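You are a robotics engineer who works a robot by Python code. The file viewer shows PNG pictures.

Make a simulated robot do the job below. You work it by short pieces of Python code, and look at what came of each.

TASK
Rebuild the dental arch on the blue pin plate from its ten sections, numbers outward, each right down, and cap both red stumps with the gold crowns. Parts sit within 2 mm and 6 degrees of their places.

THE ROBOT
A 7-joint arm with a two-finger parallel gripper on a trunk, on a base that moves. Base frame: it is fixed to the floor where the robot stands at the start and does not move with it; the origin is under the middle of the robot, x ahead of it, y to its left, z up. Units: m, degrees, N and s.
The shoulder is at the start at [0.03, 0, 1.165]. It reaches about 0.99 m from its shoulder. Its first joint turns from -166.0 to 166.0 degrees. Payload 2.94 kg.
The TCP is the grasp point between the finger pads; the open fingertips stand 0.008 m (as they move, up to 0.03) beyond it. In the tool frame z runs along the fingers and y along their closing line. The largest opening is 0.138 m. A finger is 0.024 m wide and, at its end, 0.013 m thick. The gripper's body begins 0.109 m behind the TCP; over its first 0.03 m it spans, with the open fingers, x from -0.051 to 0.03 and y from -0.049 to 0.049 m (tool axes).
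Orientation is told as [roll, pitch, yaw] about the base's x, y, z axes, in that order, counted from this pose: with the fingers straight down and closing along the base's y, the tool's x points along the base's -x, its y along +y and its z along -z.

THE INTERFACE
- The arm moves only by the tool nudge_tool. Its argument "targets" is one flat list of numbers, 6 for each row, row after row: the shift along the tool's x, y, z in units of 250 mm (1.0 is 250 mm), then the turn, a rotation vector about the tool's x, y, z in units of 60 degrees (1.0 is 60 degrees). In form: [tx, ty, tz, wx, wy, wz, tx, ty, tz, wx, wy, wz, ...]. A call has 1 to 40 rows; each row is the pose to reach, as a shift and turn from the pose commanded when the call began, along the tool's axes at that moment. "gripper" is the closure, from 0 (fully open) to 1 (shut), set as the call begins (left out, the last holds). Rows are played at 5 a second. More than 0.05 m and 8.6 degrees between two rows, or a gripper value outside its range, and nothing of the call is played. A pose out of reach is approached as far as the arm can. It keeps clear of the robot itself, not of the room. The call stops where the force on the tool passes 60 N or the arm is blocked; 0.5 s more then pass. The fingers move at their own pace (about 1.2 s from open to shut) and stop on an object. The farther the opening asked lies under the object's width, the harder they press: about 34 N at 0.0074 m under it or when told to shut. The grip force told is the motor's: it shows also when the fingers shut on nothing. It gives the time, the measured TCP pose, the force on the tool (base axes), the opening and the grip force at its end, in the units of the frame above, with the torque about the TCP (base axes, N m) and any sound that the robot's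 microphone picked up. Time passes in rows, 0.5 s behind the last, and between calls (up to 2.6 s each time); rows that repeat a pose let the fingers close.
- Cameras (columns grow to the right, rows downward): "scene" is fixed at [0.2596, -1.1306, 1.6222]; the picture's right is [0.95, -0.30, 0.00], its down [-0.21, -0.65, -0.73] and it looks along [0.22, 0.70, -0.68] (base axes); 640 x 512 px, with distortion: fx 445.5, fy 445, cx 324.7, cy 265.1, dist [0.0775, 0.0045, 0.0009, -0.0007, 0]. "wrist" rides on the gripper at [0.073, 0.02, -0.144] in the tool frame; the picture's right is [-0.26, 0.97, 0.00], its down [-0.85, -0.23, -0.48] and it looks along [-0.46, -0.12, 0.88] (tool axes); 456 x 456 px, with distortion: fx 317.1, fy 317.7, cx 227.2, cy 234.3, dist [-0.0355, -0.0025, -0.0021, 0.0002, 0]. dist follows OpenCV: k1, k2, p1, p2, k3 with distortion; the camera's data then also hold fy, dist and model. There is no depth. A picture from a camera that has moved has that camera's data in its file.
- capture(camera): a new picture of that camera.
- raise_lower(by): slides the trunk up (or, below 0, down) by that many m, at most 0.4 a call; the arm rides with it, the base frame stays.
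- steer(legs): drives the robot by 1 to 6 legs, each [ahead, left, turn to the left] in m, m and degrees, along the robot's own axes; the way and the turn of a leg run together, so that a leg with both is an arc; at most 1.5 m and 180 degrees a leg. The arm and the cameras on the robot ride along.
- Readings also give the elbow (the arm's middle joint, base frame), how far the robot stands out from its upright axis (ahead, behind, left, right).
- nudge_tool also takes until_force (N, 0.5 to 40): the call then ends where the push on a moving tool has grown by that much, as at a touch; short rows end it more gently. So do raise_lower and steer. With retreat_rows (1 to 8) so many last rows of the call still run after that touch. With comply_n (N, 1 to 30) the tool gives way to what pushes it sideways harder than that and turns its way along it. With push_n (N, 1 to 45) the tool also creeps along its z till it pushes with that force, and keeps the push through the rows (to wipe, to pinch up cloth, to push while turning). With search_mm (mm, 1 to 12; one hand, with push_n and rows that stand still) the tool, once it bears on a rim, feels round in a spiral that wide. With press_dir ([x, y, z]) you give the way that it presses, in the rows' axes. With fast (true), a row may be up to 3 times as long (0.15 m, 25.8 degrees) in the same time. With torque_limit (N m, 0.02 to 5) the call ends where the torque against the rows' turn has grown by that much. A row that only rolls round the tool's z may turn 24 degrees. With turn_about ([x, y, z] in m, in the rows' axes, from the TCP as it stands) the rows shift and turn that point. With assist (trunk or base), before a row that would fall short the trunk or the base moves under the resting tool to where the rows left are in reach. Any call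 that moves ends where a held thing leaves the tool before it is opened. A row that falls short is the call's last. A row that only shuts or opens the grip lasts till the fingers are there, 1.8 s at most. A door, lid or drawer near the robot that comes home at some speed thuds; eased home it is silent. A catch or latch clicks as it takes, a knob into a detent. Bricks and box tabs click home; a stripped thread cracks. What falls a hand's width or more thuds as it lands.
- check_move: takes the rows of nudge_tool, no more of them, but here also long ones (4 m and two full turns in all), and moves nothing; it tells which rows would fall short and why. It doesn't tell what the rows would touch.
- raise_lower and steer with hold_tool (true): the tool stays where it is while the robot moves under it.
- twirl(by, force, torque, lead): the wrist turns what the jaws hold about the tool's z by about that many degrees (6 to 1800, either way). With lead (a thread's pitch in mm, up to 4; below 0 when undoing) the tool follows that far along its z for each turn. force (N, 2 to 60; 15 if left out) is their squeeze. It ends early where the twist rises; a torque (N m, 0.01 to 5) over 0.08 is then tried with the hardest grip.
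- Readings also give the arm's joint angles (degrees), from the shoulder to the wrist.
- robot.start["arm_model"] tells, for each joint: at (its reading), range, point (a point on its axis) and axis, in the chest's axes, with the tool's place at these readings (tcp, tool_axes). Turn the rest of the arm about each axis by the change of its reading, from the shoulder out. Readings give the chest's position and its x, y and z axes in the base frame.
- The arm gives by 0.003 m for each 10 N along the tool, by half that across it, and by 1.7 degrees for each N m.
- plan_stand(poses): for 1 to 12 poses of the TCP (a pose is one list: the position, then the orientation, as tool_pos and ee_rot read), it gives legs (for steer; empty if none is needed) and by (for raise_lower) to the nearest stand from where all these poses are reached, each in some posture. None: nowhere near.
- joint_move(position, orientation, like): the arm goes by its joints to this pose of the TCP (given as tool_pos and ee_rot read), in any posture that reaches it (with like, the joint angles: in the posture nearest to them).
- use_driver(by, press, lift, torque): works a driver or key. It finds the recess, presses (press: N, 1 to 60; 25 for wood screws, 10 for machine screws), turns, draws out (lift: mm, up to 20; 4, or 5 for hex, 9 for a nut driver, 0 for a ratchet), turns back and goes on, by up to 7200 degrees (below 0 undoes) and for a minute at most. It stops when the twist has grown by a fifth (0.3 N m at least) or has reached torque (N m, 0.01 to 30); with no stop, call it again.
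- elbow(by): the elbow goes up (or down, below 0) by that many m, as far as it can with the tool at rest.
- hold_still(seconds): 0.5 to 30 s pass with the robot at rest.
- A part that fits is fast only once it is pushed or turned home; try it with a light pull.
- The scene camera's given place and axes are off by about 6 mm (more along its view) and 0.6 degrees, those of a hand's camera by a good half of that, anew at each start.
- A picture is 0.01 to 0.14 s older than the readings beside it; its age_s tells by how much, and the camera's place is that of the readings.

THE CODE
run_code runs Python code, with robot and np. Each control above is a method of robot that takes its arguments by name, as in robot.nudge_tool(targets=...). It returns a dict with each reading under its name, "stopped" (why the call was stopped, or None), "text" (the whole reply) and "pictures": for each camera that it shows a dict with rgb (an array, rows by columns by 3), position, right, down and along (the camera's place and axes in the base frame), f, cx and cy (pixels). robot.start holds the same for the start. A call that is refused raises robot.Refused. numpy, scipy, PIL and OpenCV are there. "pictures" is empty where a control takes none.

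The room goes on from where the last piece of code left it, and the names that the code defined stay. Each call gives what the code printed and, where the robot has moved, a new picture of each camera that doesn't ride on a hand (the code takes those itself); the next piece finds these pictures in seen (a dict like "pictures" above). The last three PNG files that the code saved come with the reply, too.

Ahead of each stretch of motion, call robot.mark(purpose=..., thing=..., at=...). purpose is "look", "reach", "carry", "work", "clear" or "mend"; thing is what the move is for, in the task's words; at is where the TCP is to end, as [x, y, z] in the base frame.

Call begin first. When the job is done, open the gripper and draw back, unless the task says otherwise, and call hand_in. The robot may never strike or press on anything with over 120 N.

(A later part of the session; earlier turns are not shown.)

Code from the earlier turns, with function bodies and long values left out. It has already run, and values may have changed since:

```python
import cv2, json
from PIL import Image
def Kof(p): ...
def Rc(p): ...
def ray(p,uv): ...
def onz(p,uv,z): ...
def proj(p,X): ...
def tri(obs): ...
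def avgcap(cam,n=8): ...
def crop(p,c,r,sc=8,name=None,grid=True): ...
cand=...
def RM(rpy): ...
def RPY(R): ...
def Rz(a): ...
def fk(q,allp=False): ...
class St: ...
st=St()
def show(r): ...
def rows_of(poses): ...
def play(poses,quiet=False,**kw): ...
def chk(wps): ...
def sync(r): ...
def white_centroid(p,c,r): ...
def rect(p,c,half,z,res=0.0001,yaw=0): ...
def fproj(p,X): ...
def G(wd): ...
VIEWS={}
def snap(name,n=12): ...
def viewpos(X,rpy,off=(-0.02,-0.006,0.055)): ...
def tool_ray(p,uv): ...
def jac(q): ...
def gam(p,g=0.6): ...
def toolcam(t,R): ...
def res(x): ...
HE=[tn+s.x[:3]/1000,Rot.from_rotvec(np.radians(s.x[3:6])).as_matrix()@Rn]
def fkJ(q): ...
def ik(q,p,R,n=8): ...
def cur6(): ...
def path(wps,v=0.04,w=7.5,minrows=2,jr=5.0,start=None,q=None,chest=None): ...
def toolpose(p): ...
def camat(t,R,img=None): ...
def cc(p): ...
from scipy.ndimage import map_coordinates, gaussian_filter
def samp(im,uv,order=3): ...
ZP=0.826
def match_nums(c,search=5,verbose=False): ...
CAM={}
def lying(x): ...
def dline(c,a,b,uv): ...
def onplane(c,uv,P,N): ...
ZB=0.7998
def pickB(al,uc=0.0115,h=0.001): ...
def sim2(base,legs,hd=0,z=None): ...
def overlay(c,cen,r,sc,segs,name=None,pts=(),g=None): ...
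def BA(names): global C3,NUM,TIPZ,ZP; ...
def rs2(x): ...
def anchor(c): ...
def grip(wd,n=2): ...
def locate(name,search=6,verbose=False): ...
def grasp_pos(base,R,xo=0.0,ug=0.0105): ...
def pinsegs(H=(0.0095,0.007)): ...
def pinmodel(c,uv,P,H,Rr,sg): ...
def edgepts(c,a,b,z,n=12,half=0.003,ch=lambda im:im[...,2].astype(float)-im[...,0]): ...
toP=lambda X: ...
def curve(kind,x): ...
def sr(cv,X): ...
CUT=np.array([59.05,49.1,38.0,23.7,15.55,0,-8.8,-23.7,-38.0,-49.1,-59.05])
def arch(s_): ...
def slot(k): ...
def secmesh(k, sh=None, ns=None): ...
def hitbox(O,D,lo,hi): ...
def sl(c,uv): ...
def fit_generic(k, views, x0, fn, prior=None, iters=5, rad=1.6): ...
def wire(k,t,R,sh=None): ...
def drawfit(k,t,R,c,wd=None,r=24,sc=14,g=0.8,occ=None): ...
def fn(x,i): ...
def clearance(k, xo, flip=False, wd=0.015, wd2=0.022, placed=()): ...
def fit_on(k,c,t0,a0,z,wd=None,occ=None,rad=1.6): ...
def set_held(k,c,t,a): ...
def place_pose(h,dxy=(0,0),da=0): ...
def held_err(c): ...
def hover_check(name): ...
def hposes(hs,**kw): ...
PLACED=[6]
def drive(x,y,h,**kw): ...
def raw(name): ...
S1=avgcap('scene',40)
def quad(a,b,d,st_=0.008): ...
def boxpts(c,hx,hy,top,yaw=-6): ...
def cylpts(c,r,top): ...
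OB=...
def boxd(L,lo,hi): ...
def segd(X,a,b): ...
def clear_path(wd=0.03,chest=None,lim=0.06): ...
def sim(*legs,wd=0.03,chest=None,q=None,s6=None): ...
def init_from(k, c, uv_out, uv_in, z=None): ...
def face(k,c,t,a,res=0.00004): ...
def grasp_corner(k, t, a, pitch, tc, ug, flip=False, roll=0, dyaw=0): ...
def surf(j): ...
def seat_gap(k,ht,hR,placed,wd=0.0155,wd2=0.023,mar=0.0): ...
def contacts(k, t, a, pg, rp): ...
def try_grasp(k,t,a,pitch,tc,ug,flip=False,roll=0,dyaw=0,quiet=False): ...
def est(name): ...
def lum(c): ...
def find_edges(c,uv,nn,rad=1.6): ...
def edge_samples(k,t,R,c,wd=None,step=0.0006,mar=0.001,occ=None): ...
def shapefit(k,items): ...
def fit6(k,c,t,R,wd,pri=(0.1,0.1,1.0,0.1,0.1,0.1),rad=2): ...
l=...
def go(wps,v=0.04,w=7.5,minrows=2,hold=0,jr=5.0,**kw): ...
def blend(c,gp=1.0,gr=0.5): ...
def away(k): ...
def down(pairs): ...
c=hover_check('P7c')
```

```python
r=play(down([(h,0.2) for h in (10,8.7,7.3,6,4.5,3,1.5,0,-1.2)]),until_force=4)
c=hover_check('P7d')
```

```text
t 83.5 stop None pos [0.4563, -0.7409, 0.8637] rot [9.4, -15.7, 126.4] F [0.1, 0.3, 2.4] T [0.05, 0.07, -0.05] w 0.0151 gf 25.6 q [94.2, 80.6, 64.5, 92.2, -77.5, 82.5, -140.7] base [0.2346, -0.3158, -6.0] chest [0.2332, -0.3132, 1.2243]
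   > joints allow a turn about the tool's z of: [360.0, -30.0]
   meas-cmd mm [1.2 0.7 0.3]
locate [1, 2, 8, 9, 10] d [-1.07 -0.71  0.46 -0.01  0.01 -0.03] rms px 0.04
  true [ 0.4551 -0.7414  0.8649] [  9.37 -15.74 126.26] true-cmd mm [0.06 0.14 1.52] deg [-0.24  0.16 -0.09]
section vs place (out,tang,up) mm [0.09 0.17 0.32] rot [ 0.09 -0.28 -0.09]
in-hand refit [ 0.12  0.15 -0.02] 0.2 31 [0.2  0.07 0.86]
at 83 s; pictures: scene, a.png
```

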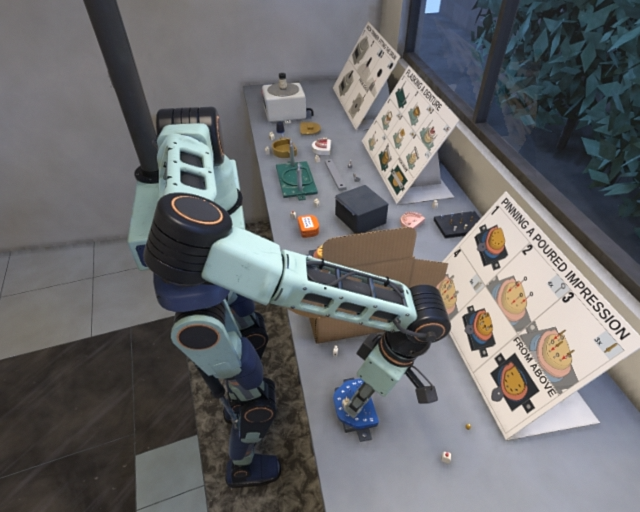

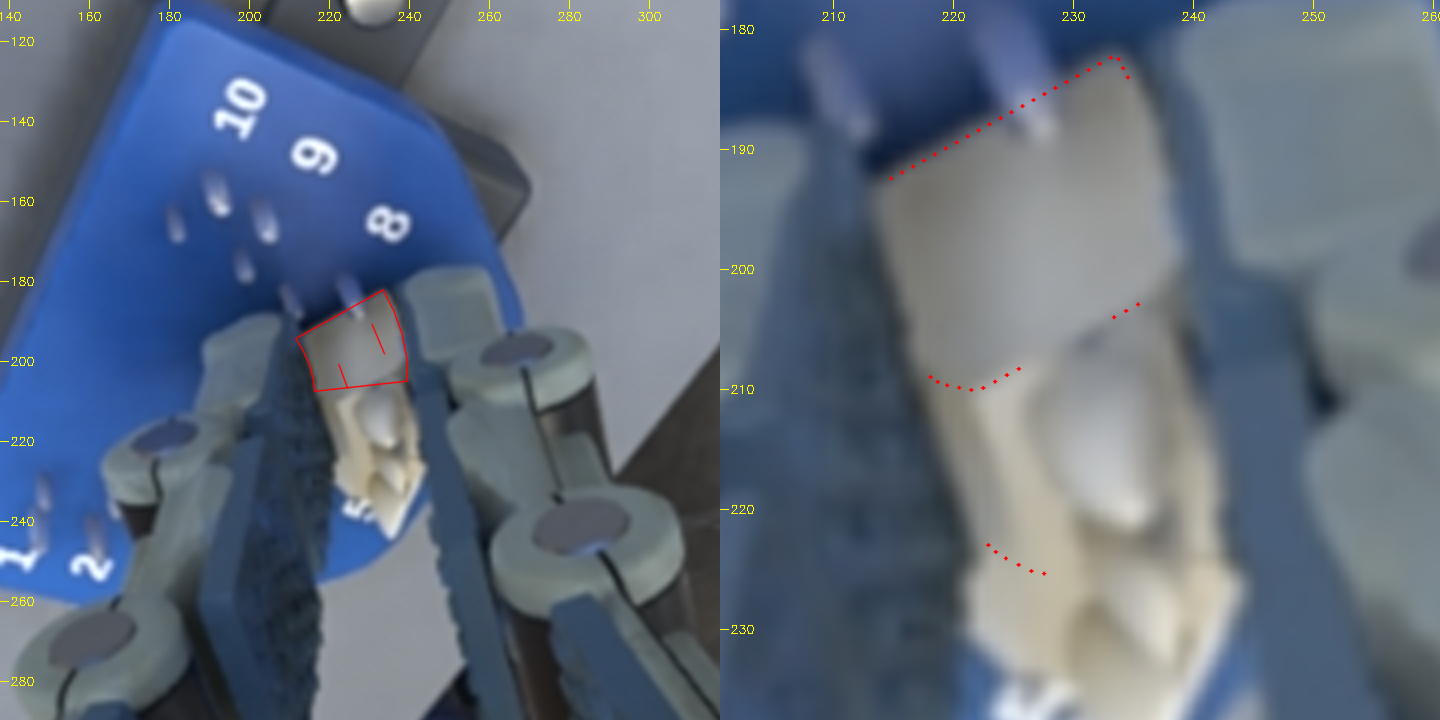

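```python
def release(name,o=0.2,wd=0.023,top=42):
    k=st.k; robot.mark(purpose='clear',thing=f'arch section {k}',at=(st.p+[0,0,top/1000]).tolist())
    play(down([(h,o) for h in (-0.3,0,1,6,15,28,top)]),gripper=G(wd))
    V=snap(name); c=locate(name); p,a=slot(k); t,a2=fit_on(k,c,p,a,ZP,wd); print('off place',(Rz(a).T@(t-p)*1e3).round(2),round(a2-a,2)); PLACED.append(k)
    Image.fromarray(np.hstack([crop(V,fproj(c,p)[0],60,6),drawfit(k,t,Rz(a2),c,wd,30,12)])).save('a.png'); return c
c=release('P7e')
Dc=onz(CAM['W1'],(348.7,221),0.812); print(Dc)
rp=(0,-14,100); pv=viewpos(Dc,rp,(-0.035,-0.01,0.10)); print(pv)
l=[(st.p+[0,0,0.10],(7,-13,122)),((0.47,-0.70,1.17),(2,-4,100)),((0.52,-0.55,1.225),(0,0,90)),((0.60,-0.32,1.16),(0,-4,92)),(pv+[0,-0.03,0.07],(0,-12,98)),(pv,rp)]
sim(l,wd=0.06)
```

```text
t 85.6 stop None pos [0.4556, -0.741, 0.9061] rot [9.4, -15.7, 126.4] F [-0.1, -0.6, -0.3] T [0.01, 0.02, 0.0] w 0.0235 gf 0.0 q [95.6, 77.0, 67.6, 93.9, -74.5, 85.3, -141.0] base [0.2346, -0.3158, -6.0] chest [0.2333, -0.3135, 1.2239]
   > joints allow a turn about the tool's z of: [360.0, -30.0]
   meas-cmd mm [ 0.5  0.6 -0.5]
locate [1, 2, 7, 8, 9, 10] d [-1.16 -0.43 -0.27 -0.01  0.01 -0.05] rms px 0.04
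  true [ 0.4546 -0.7416  0.906 ] [  9.42 -15.71 126.26] true-cmd mm [-0.44 -0.08 -0.61] deg [-0.3   0.18 -0.08]
fit [ 444.37 -735.16  217.35] rms 0.34 n 72 sd [0.07 0.08 0.65]
off place [0.02 0.18 0.  ] -0.98
[ 0.5901 -0.0316  0.812 ]
[ 0.5903 -0.0906  0.9006]
39 rows q [  3.  45.  39. 127. -46.  18. -35.] margin [46. 41. 34. 16. 90. 24. 31.] elbow [ 0.54 -0.34  1.46] err 0.0
   clear: {'blackbox': (0.004, 'tip', 148), 'orange': (0.042, 'tip', 149)}
at 86 s; pictures: scene, a.png
```

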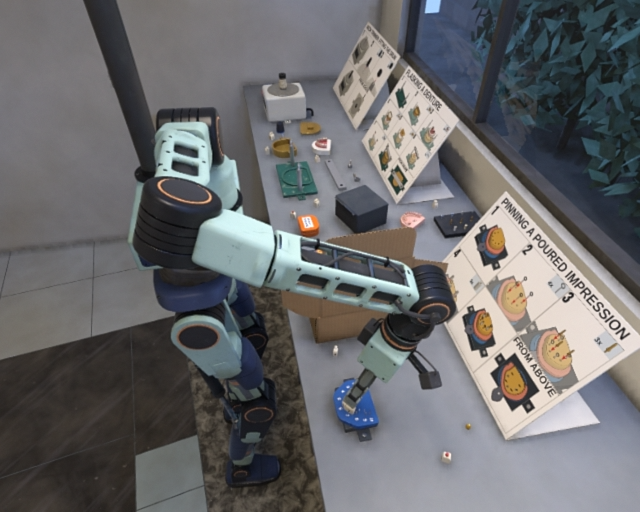

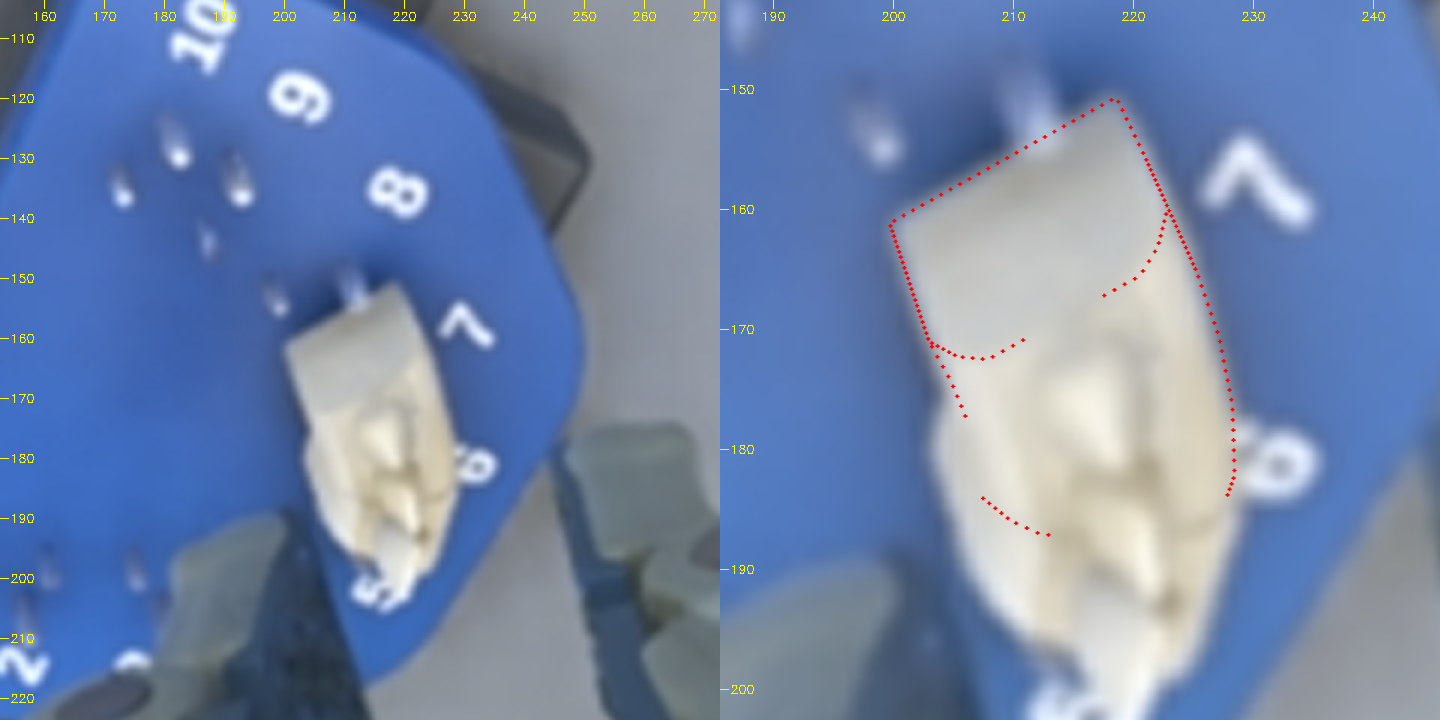

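```python
rp=(0,-19,98); pv=np.array([0.578,-0.088,0.912])
l=[(st.p+[0,0,0.10],(7,-13,122)),((0.47,-0.70,1.17),(2,-4,100)),((0.52,-0.55,1.225),(0,0,90)),((0.61,-0.32,1.17),(0,-6,92)),(pv+[0,-0.03,0.08],(0,-16,96)),(pv,rp)]
sim(l,wd=0.03)
robot.mark(purpose='reach',thing='two-tooth arch section behind the orange case',at=pv.tolist())
go(l,gripper=G(0.03))
st.pz=0.4**2; V=snap('D1',24); c=est('D1'); crop(V,(228,228),228,3,'w.png'); crop(c,fproj(c,Dc)[0],22,16,'a.png');
```

```text
38 rows q [  7.  44.  41. 130. -40.  13. -41.] margin [46. 41. 34. 14. 90. 24. 31.] elbow [ 0.53 -0.36  1.47] err 0.0
   clear: {'blackbox': (0.025, 'tip', 149), 'orange': (0.056, 'tip', 149)}
t 93.5 stop None pos [0.5773, -0.0882, 0.9095] rot [0.2, -18.6, 97.7] F [-0.2, -0.4, -0.7] T [0.0, 0.0, 0.01] w 0.0299 gf 0.0 q [6.9, 44.3, 40.9, 130.1, -41.3, 13.5, -39.5] base [0.2346, -0.3159, -6.0] chest [0.2334, -0.3135, 1.2239]
   > joints allow a turn about the tool's z of: [320.0, -160.0]
   meas-cmd mm [-0.7 -0.2 -2.5]
dz read -2.04 gain 0.29 dxy [0.4 0.6] drot [-0.44  0.16 -0.19]
at 94 s; pictures: scene, w.png, a.png
```

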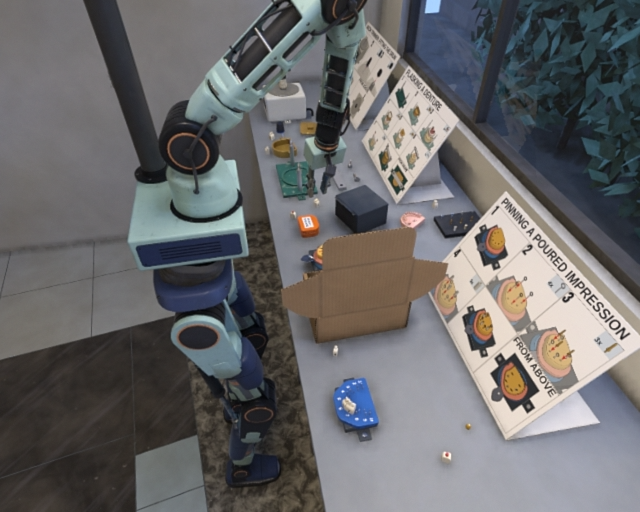

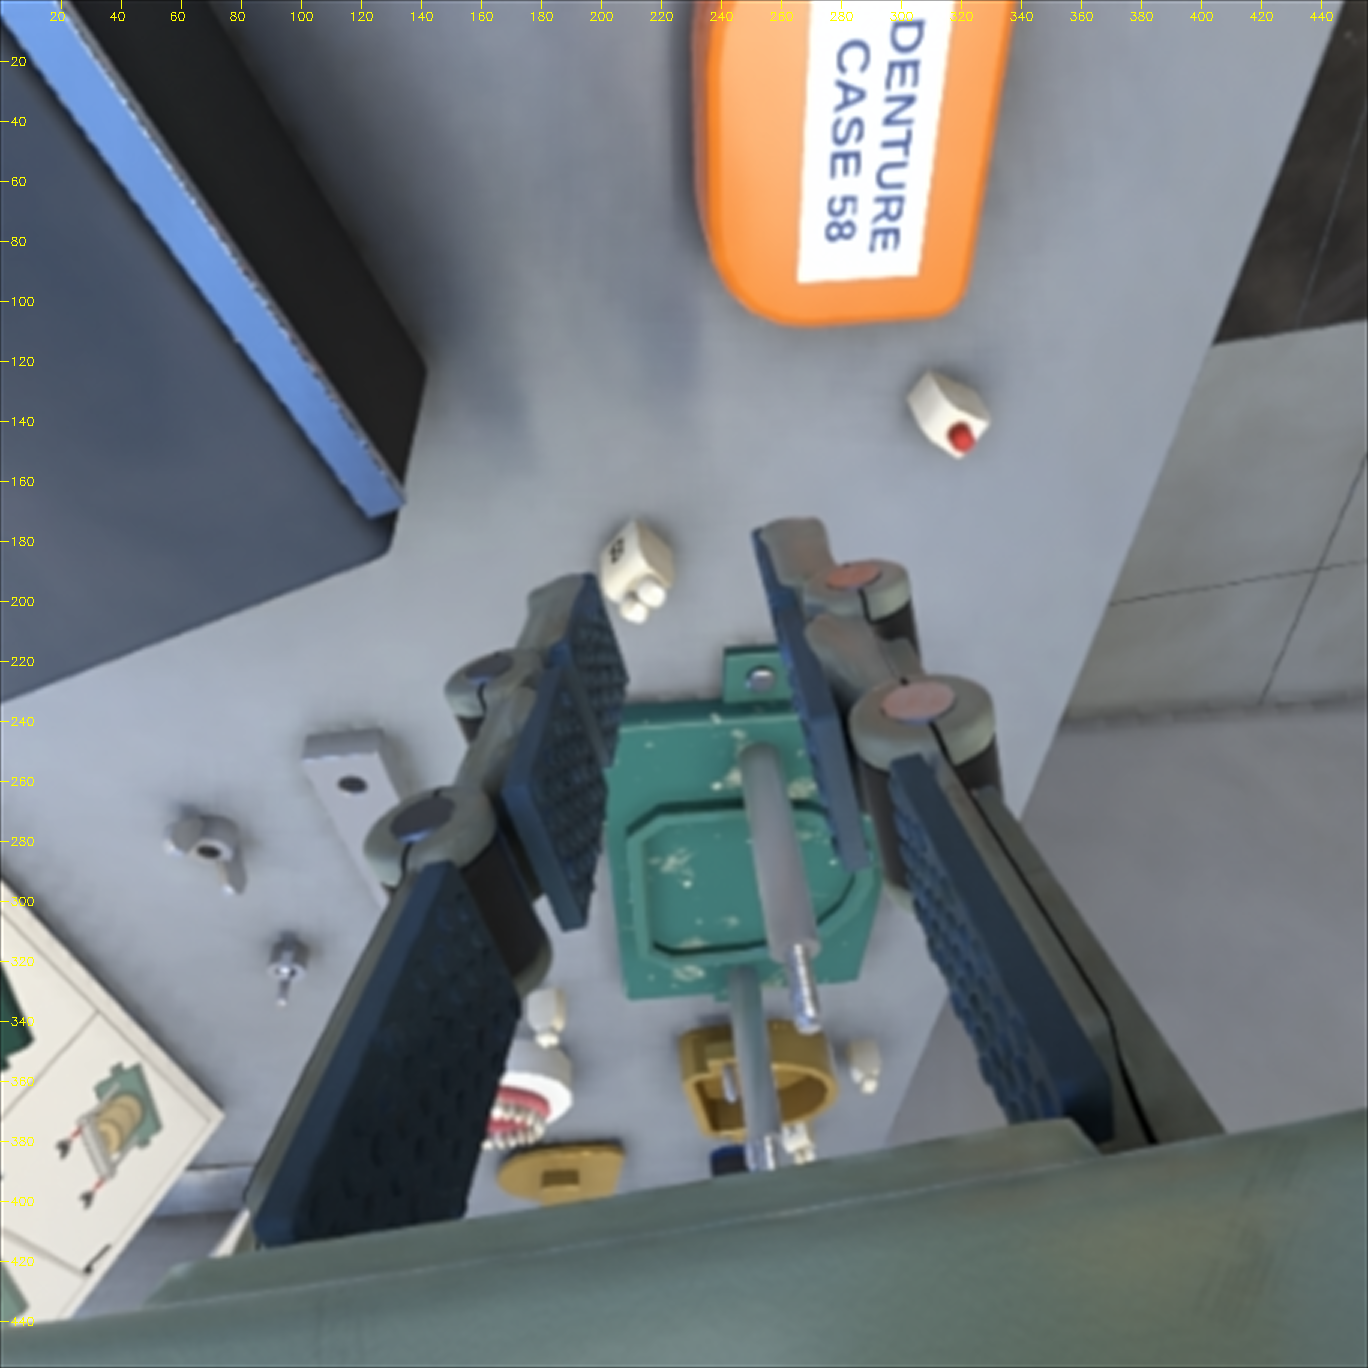

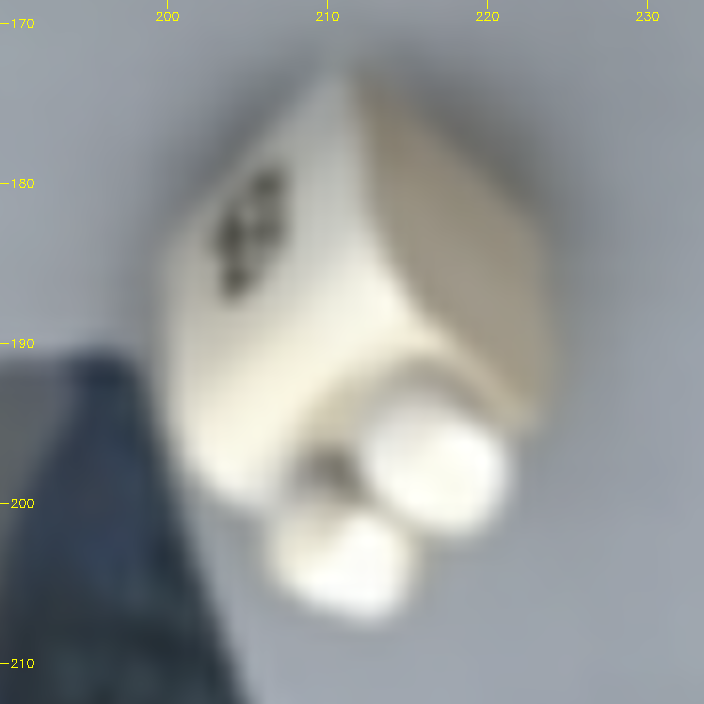

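```python
t,a=init_from(8,c,(211,172.3),(223.5,183)); tD,aD=fit_on(8,c,t,a,ZB,0.03,rad=2)
f1=face(8,c,tD,aD); f2=face(8,CAM['V1'],tD,aD)
Image.fromarray(np.hstack([cv2.resize(drawfit(8,tD,Rz(aD),c,0.03),(450,450)),f1,f2])).save('a.png')
Image.fromarray(np.vstack([np.hstack([crop(c,(316,137),18,18),crop(c,(181,339),18,18)]),np.hstack([crop(c,(288,355),18,18),crop(c,(265,380),18,18)])])).save('b.png')
for n,u in(('F',(182,338)),('H',(288,354)),('G',(265.5,379.5)),('E',(316,137))): print(n,tri([(c,u),(S1,cand[n])]),onz(c,u,0.812))
b=onz(c,(253.5,252),0.808); print(b,onplane(c,(269.5,341),b,np.array([0,1,0]))); b=onz(c,(247,324),0.808); print(b)
```

```text
edge length 15.9
fit [589.24 -31.61 -48.62] rms 0.24 n 55 sd [0.07 0.13 0.58]
F (array([0.6994, 0.3438, 0.7527]), [array([ 0.2, -0.2]), array([ 0.1, -0.1])]) [0.6727 0.225  0.812 ]
H (array([0.5129, 0.3682, 0.8012]), [array([-0.3,  1.2]), array([-0.2,  0.6])]) [0.5156 0.3355 0.812 ]
G (array([0.5552, 0.4837, 0.7994]), [array([ 0.2, -0.3]), array([ 0.1, -0.2])]) [0.5568 0.4469 0.812 ]
E (array([ 0.5021, -0.0662,  0.8143]), [array([3.9, 3.8]), array([1.1, 0.9])]) [ 0.5047 -0.0685  0.812 ]
[0.5589 0.06   0.808 ] [0.5596 0.06   0.9074]
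[0.5768 0.217  0.808 ]
at 94 s; pictures: a.png, b.png
```

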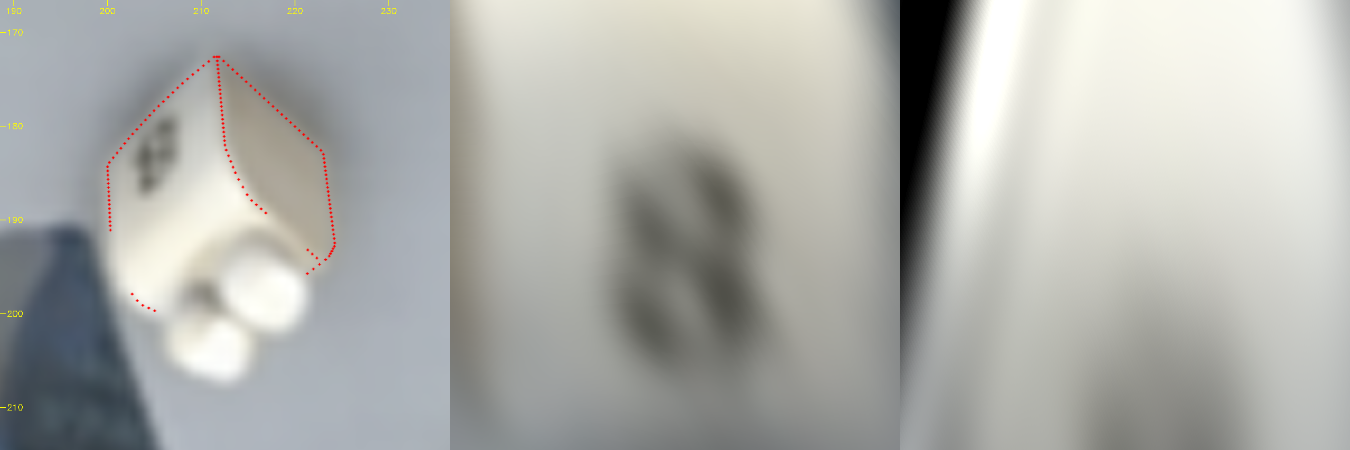

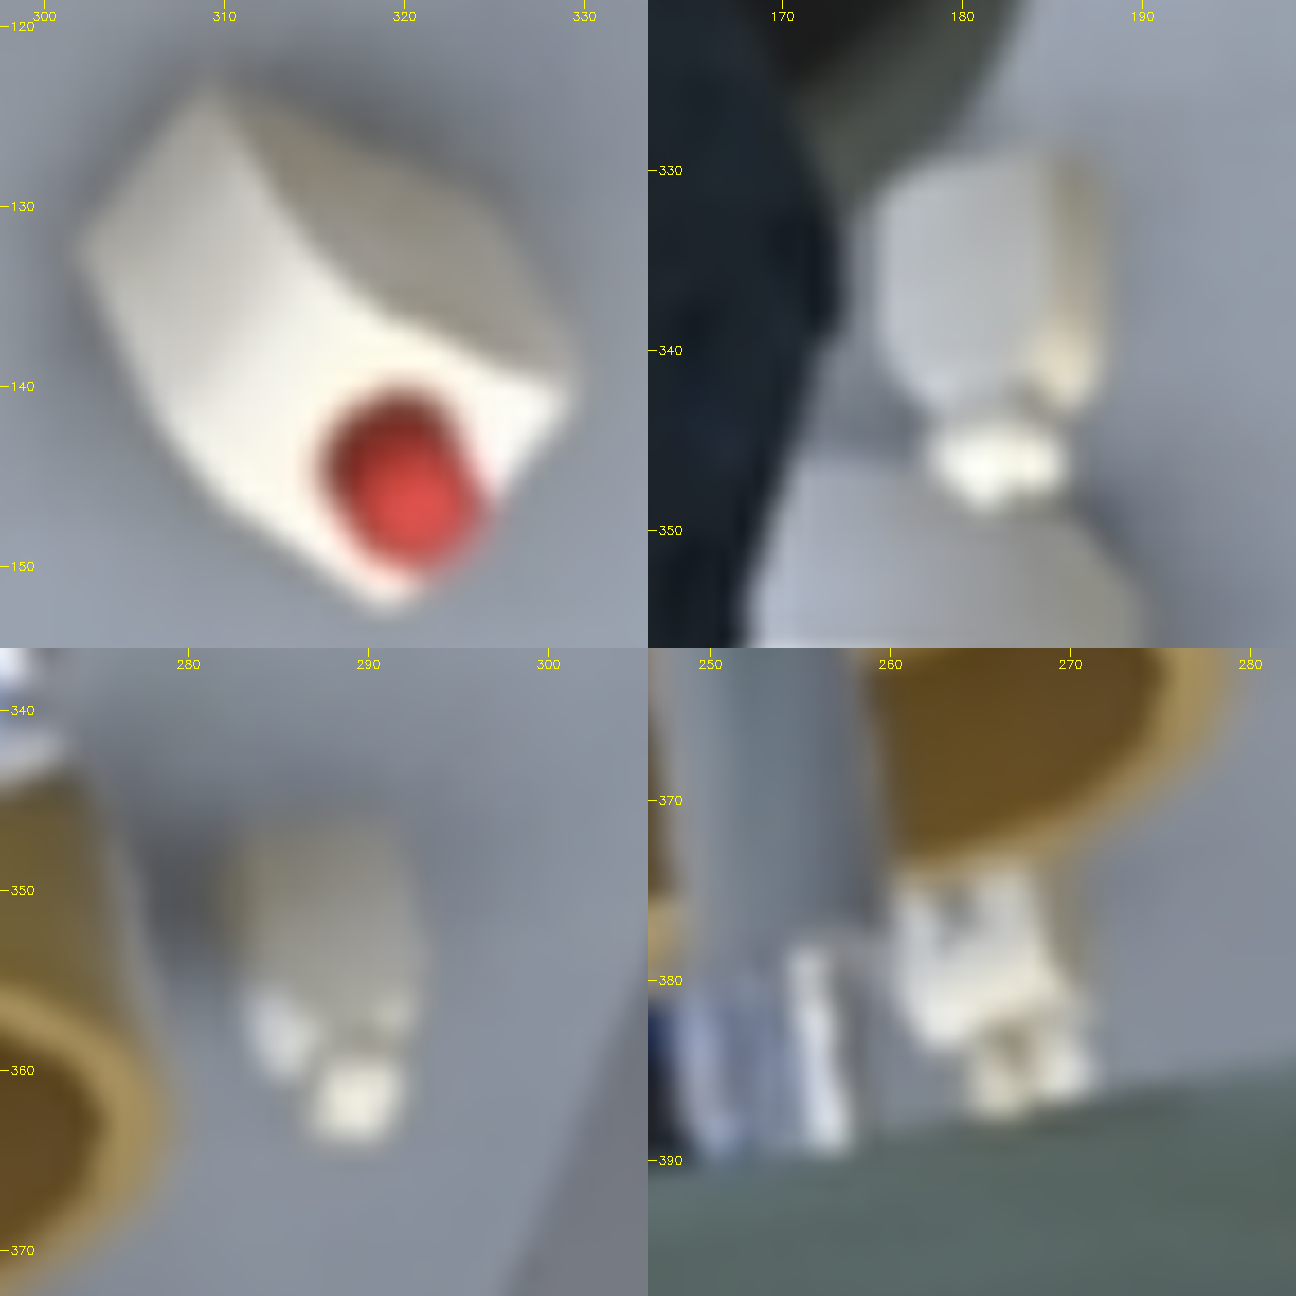

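```python
OB['post1']=cylpts((0.559,0.06),0.007,0.91); OB['post2']=cylpts((0.577,0.217),0.007,0.91)
for tc in (-0.0175,-0.017,-0.016): try_grasp(8,tD,aD,0,tc,0.009,flip=True)
GP=dict(pitch=0,tc=-0.0168,ug=0.009,flip=True)
pg,rp,ht,hR=try_grasp(8,tD,aD,**GP); l=[(pg+[-0.003,-0.01,0.06],(0,-6,55)),(pg+[0,0,0.03],rp)]; sim(l,[(pg,rp)])
robot.mark(purpose='reach',thing='arch section 8',at=pg.tolist())
go(l)
def coarse(k,c,t,a,z,wd,rng=0.003,da=6):
    best=None; A,B,Fr,nn,wt=edge_samples(k,t,Rz(a),c,wd); VV=secmesh(k)[0].reshape(-1,3); X=VV[A]*(1-Fr)+VV[B]*Fr; Ls=lum(c)
    for d in np.arange(-da,da+0.1,3):
        for dx in np.arange(-rng,rng+1e-6,0.0005):
            for dy in np.arange(-rng,rng+1e-6,0.0005):
                uv=fproj(c,X@Rz(a+d).T+t+[dx,dy,0]); U=np.array([uv+nn*0.7,uv-nn*0.7]); v=np.array([map_coordinates(L,[U[...,1],U[...,0]],order=3,prefilter=False,mode='nearest') for L in Ls])
                sc=(np.sqrt(np.linalg.norm(v[:,0]-v[:,1],axis=0)/(v[0].mean(0)+0.03))*wt**2).sum()
                if best is None or sc>best[0]: best=(sc,t+[dx,dy,0],a+d)
    return fit_on(k,c,best[1],best[2],z,wd)
snap('D2'); c=est('D2'); t,a=coarse(8,c,tD,aD,ZB,0.03); Image.fromarray(drawfit(8,t,Rz(a),c,0.03)).save('a.png'); crop(c,(228,228),228,3,'w.png');
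```

```text
(0, -0.0175, 0.009, 0, 0) width 15.3  t-5.8..6.0 u9.4..13.9 t-3.6..3.5 u9.4..13.9 stands high by {}
(0, -0.017, 0.009, 0, 0) width 15.3  t-5.8..6.0 u9.4..13.9 t-3.6..3.5 u9.4..13.9 stands high by {}
(0, -0.016, 0.009, 0, 0) width 15.3  t-5.8..6.0 u9.4..13.9 t-3.6..3.5 u9.4..13.9 stands high by {7: 4.5}
(0, -0.0168, 0.009, 0, 0) width 15.3  t-5.8..6.0 u9.4..13.9 t-3.6..3.5 u9.4..13.9 stands high by {}
18 rows q [-40.  46.   8. 114. -16.  22.  13.] margin [124.  72. 106.  16. 123.  93. 132.] elbow [ 0.49 -0.15  1.45] err 0.0
   clear: {'orange': (0.055, 'tip', 0), 'blackbox': (0.024, 'tip', 0), 'post1': (0.039, 'finger', 149), 'green': (0.041, 'tip', 149)}
4 rows q [-41.  50.   7. 112. -16.  19.  14.] margin [123.  68. 139.  33. 148.  93. 158.] elbow [ 0.5  -0.14  1.43] err 0.0
   clear: {'green': (0.031, 'tip', 108), 'blackbox': (0.027, 'finger', 132), 'post1': (0.039, 'finger', 149)}
t 97.6 stop None pos [0.5923, -0.0274, 0.867] rot [0.0, -0.3, 41.7] F [0.4, -0.8, 0.1] T [0.01, 0.02, -0.01] w 0.0299 gf 0.3 q [-41.0, 45.6, 7.5, 113.8, -15.0, 21.3, 12.6] base [0.2346, -0.3158, -6.0] chest [0.2333, -0.3136, 1.2239]
   > joints allow a turn about the tool's z of: [230.0, -230.0]
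   meas-cmd mm [-0.6  0.8 -0.3]
dz read -0.61 gain 0.25 dxy [-0.5  0.8] drot [ 0.24 -0.24  0.29]
fit [589.7  -33.39 -48.13] rms 0.23 n 64 sd [0.06 0.06 0.55]
at 98 s; pictures: scene, a.png, w.png
```

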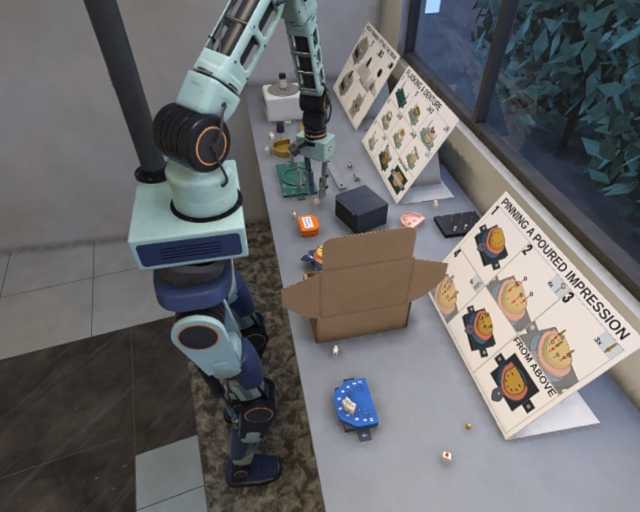

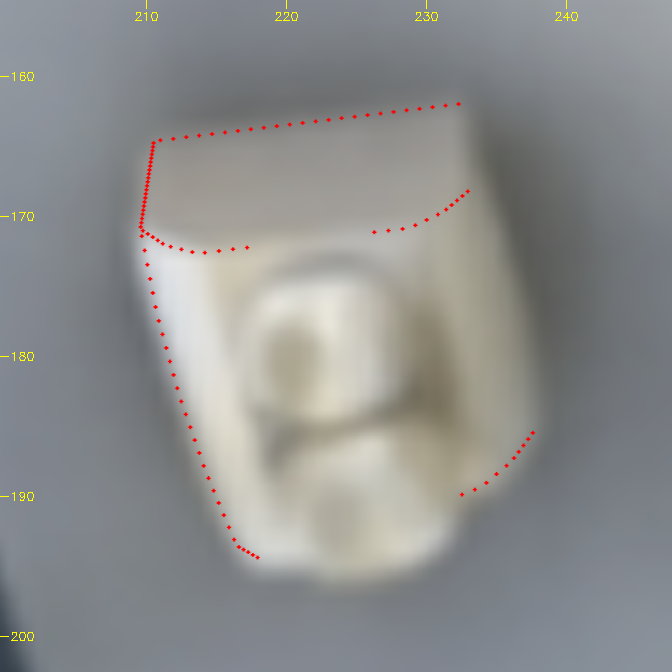

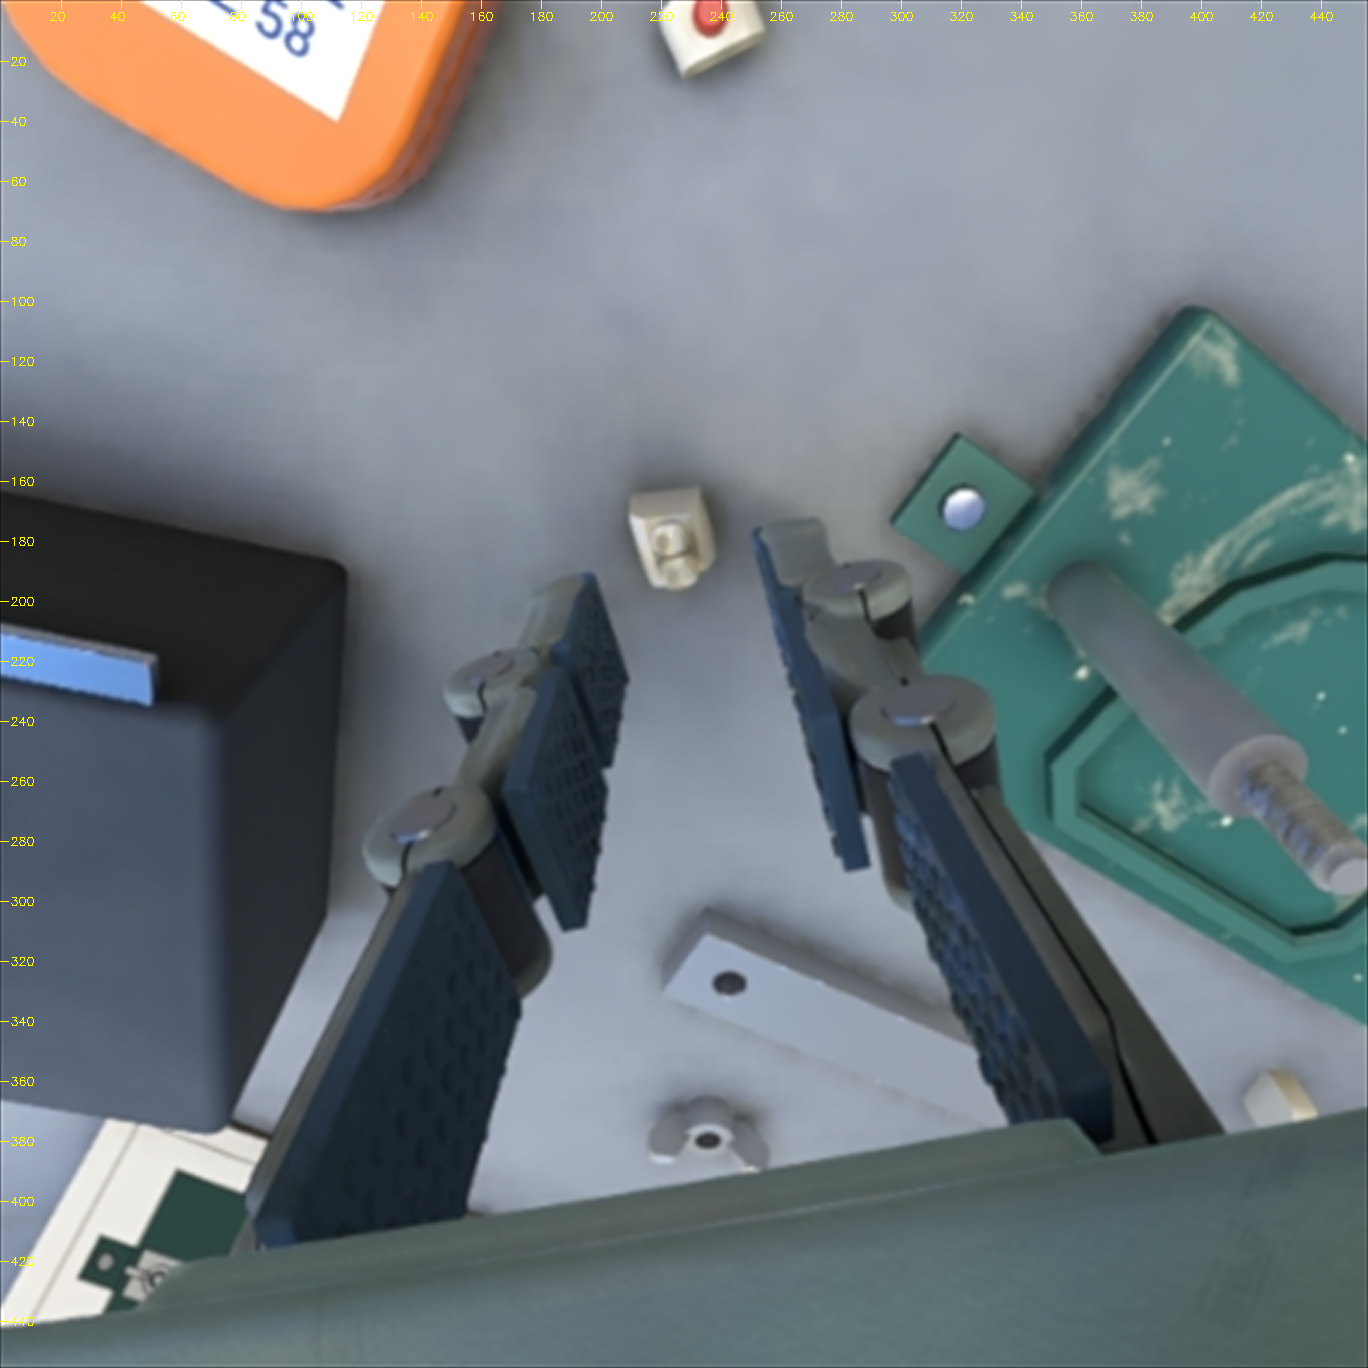

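```python
def pick(k,t,a,GP,name):
    pg,rp,ht,hR=try_grasp(k,t,a,**GP); rp[2]+=360*round((st.yaw-rp[2])/360)
    robot.mark(purpose='reach',thing=f'arch section {k}',at=pg.tolist())
    r=go([(pg,rp)],v=0.009,quiet=True)
    assert not r['stopped'],r['text']
    grip(0.008); snap(name); c=est(name); wd=st.r['gripper_width']
    t3,a3=coarse(k,c,t,a,ZB,wd,0.002,3); fit6(k,c,t3,Rz(a3),wd); set_held(k,c,t3,a3)
    print('in hand',st.ht,'planned',ht,'yaw vs plan',np.degrees(cv2.Rodrigues(hR.T@st.hR)[0].ravel()).round(2),seat_gap(k,st.ht,st.hR,PLACED,wd+0.0003))
    Image.fromarray(drawfit(k,t3,Rz(a3),c,wd,26,14)).save('a.png'); return c
c=pick(8,t,a,dict(pitch=0,tc=-0.0175,ug=0.008,flip=True),'D3')
st.pyaw=-30; ph,rp=place_pose(0.030,away(8)*1.3)
l=[(st.p+[0,-0.003,0.07],(0,0,40)),((0.60,-0.17,1.08),(0,0,20)),((0.575,-0.40,1.21),(0,0,-5)),((0.52,-0.57,1.225),(0,0,-20)),((0.47,-0.71,1.16),(0,0,-28)),(ph+[0,0,0.10],rp),(ph,rp)]
sim(l,wd=0.016)
```

```text
(0, -0.0175, 0.008, 0, 0) width 15.3  t-5.8..6.0 u8.0..13.9 t-3.6..3.5 u8.0..13.9 stands high by {}
t 100.1 stop None pos [0.5922, -0.0304, 0.834] rot [-0.2, 0.2, 41.6] F [0.0, 0.4, -0.4] T [0.0, -0.01, 0.01] w 0.0152 gf 22.4 q [-42.1, 50.2, 6.0, 112.2, -15.6, 18.6, 13.0] base [0.2346, -0.3158, -6.0] chest [0.2333, -0.3134, 1.2239]
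   > mean force: [0.04, 0.25, 0.23]
   > joints allow a turn about the tool's z of: [230.0, -230.0]
   meas-cmd mm [-1.6 -1.  -2.3]
dz read -2.52 gain 0.22 dxy [-1.2 -0.5] drot [-0.31 -0.02 -0.24]
fit [590.65 -33.21 -49.1 ] rms 0.17 n 33 sd [0.1  0.13 0.71]
fit6 [ 0.11 -0.01  0.05 -0.05 -1.24 -0.28] rms 0.17 n 34 sd [0.21 0.14 0.41 0.4  1.33 0.68]
in hand [ 0.0047 -0.0006  0.036 ] planned [ 0.0057 -0.0002  0.0365] yaw vs plan [ 0.19  0.25 -0.73] {}
36 rows q [ 41.  47. -23. 107.  31.  32. -60.] margin [122.  68. 110.  22. 133.  45. 112.] elbow [ 0.45 -0.54  1.45] err 0.0
   clear: {'green': (0.037, 'tip', 0), 'blackbox': (0.026, 'finger', 0), 'post1': (0.04, 'finger', 0)}
at 100 s; pictures: scene, a.png
```

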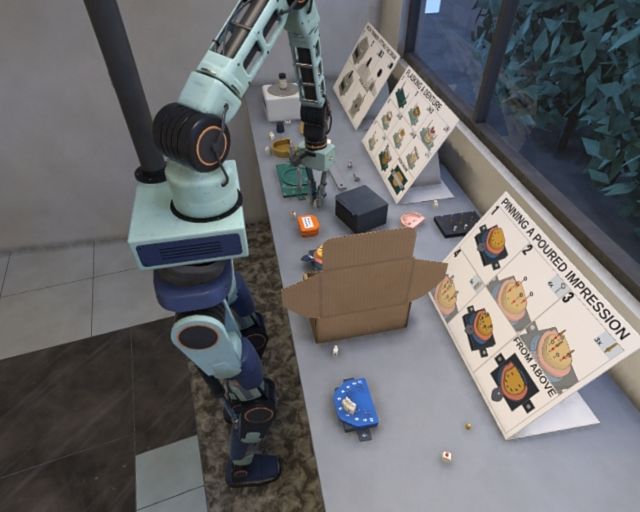

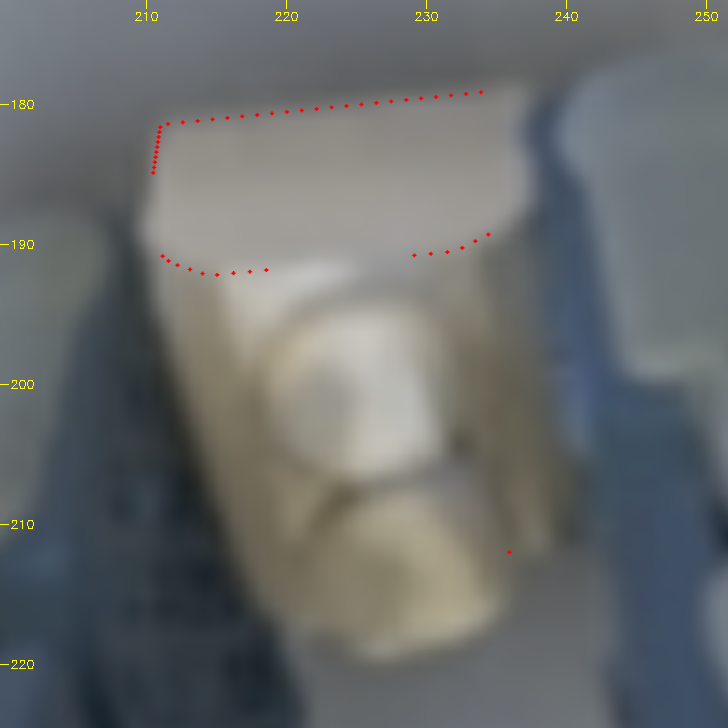

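```python
def along_sight(dz):
    d=st.ht-HE[0]; st.ht=st.ht+d*dz/d[2]
along_sight(-0.00087); st.p[2]-=0.00087; st.ht[1]=-0.0003; print(st.ht)
robot.mark(purpose='carry',thing='arch section 8',at=place_pose(0)[0].tolist())
ph,rp=place_pose(0.031,away(8)*1.3); l[-2:]=[(ph+[0,0,0.10],rp),(ph,rp)]
go(l)
c=hover_check('P8')
```

```text
[ 0.0051 -0.0003  0.0351]
t 108.2 stop None pos [0.4618, -0.7485, 0.8899] rot [-0.3, 0.4, -29.9] F [0.6, -0.5, 0.3] T [-0.01, -0.01, 0.04] w 0.0152 gf 22.1 q [39.6, 48.5, -24.7, 106.2, 34.2, 33.0, -62.2] base [0.2346, -0.3158, -6.0] chest [0.2333, -0.3134, 1.2244]
   > joints allow a turn about the tool's z of: [260.0, -190.0]
   meas-cmd mm [ 0.7 -1.1 -2.3]
locate [1, 2, 3, 4, 5, 6, 7, 8] d [ 0.3  -0.17 -0.43 -0.01 -0.01 -0.12] rms px 0.04
  true [ 0.4623 -0.7487  0.8896] [ -0.28   0.37 -30.07] true-cmd mm [ 1.21 -1.24 -2.66] deg [ 0.06  0.17 -0.06]
section vs place (out,tang,up) mm [ 0.66  2.85 28.35] rot [-0.18 -0.04 -0.06]
in-hand refit [-0.05  0.08  0.55] 0.18 33 [0.14 0.05 0.64]
at 108 s; pictures: scene, a.png
```

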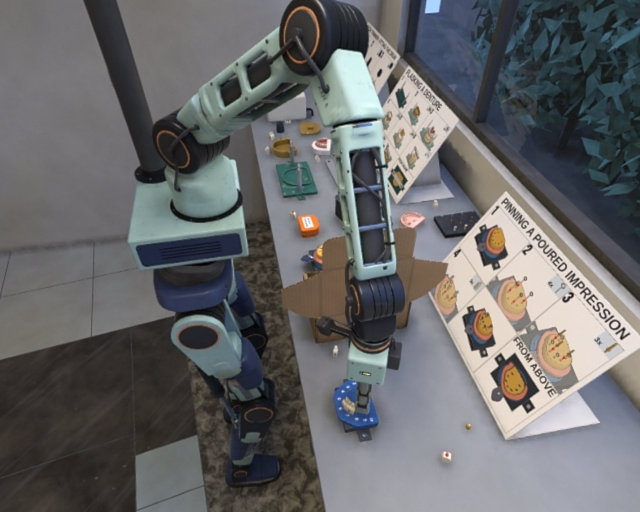

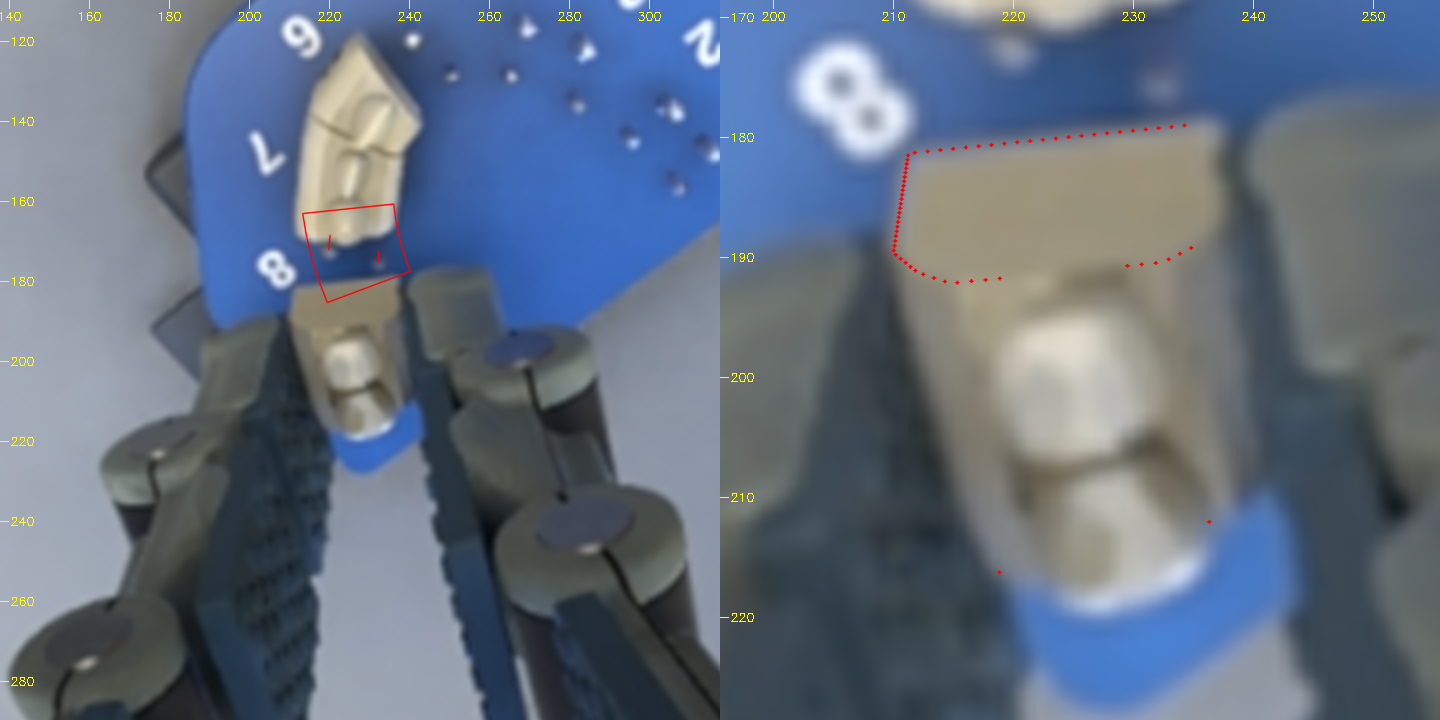

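```python
def est(name):
    p=VIEWS[name]; t,R=toolpose(p); st.pz+=0.15**2+(3*np.linalg.norm((st.p-st.last)[:2]))**2; st.last=st.p.copy(); g=st.pz/(st.pz+0.65**2); dz=t[2]-st.p[2]; st.p=st.p+[0,0,g*dz]; st.pz*=1-g
    print('dz read',round(dz*1e3,2),'gain',round(g,2),'dxy',((t-st.p)[:2]*1e3).round(1),'drot',np.degrees(cv2.Rodrigues(R@st.R.T)[0].ravel()).round(2))
    st.R=cv2.Rodrigues(0.2*cv2.Rodrigues(R@st.R.T)[0])[0]@st.R
    c=camat(st.p,R,p['rgb']); c.update(t=st.p.copy(),R=R); CAM[name]=c; return c
def blend(c,gp=1.0,gr=0.2):
    st.p=st.p+gp*(c['t']-st.p); st.R=cv2.Rodrigues(gr*cv2.Rodrigues(c['R']@st.R.T)[0])[0]@st.R; st.last=st.p.copy(); st.pz=0.35**2
st.hR=st.hR@Rz(0.5)
blend(c,0.8)
r=play(down([(26,1.8),(22,1.2),(18.5,0.8),(15.5,0.3),(13,0.15),(11.8,0.15),(11.5,0.15)]),until_force=4)
c=hover_check('P8b')
```

```text
t 109.7 stop None pos [0.4612, -0.746, 0.8744] rot [-0.3, 0.4, -29.9] F [0.2, 0.4, 0.2] T [0.02, 0.03, -0.03] w 0.0152 gf 22.2 q [40.7, 50.0, -23.3, 106.4, 35.0, 31.1, -63.1] base [0.2346, -0.3158, -6.0] chest [0.2334, -0.3135, 1.2244]
   > joints allow a turn about the tool's z of: [260.0, -190.0]
   meas-cmd mm [1.  0.7 1.7]
locate [1, 2, 3, 4, 5, 6, 7] d [-0.57 -0.02  0.08 -0.01  0.01 -0.08] rms px 0.04
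  true [ 0.4608 -0.7461  0.8742] [ -0.25   0.42 -30.03] true-cmd mm [0.67 0.67 1.5 ] deg [0.11 0.19 0.47]
section vs place (out,tang,up) mm [-0.84  0.25 13.02] rot [-0.22 -0.01  0.47]
in-hand refit [0.38 0.87 1.02] 0.43 17 [0.23 0.1  1.24]
at 110 s; pictures: scene, a.png
```

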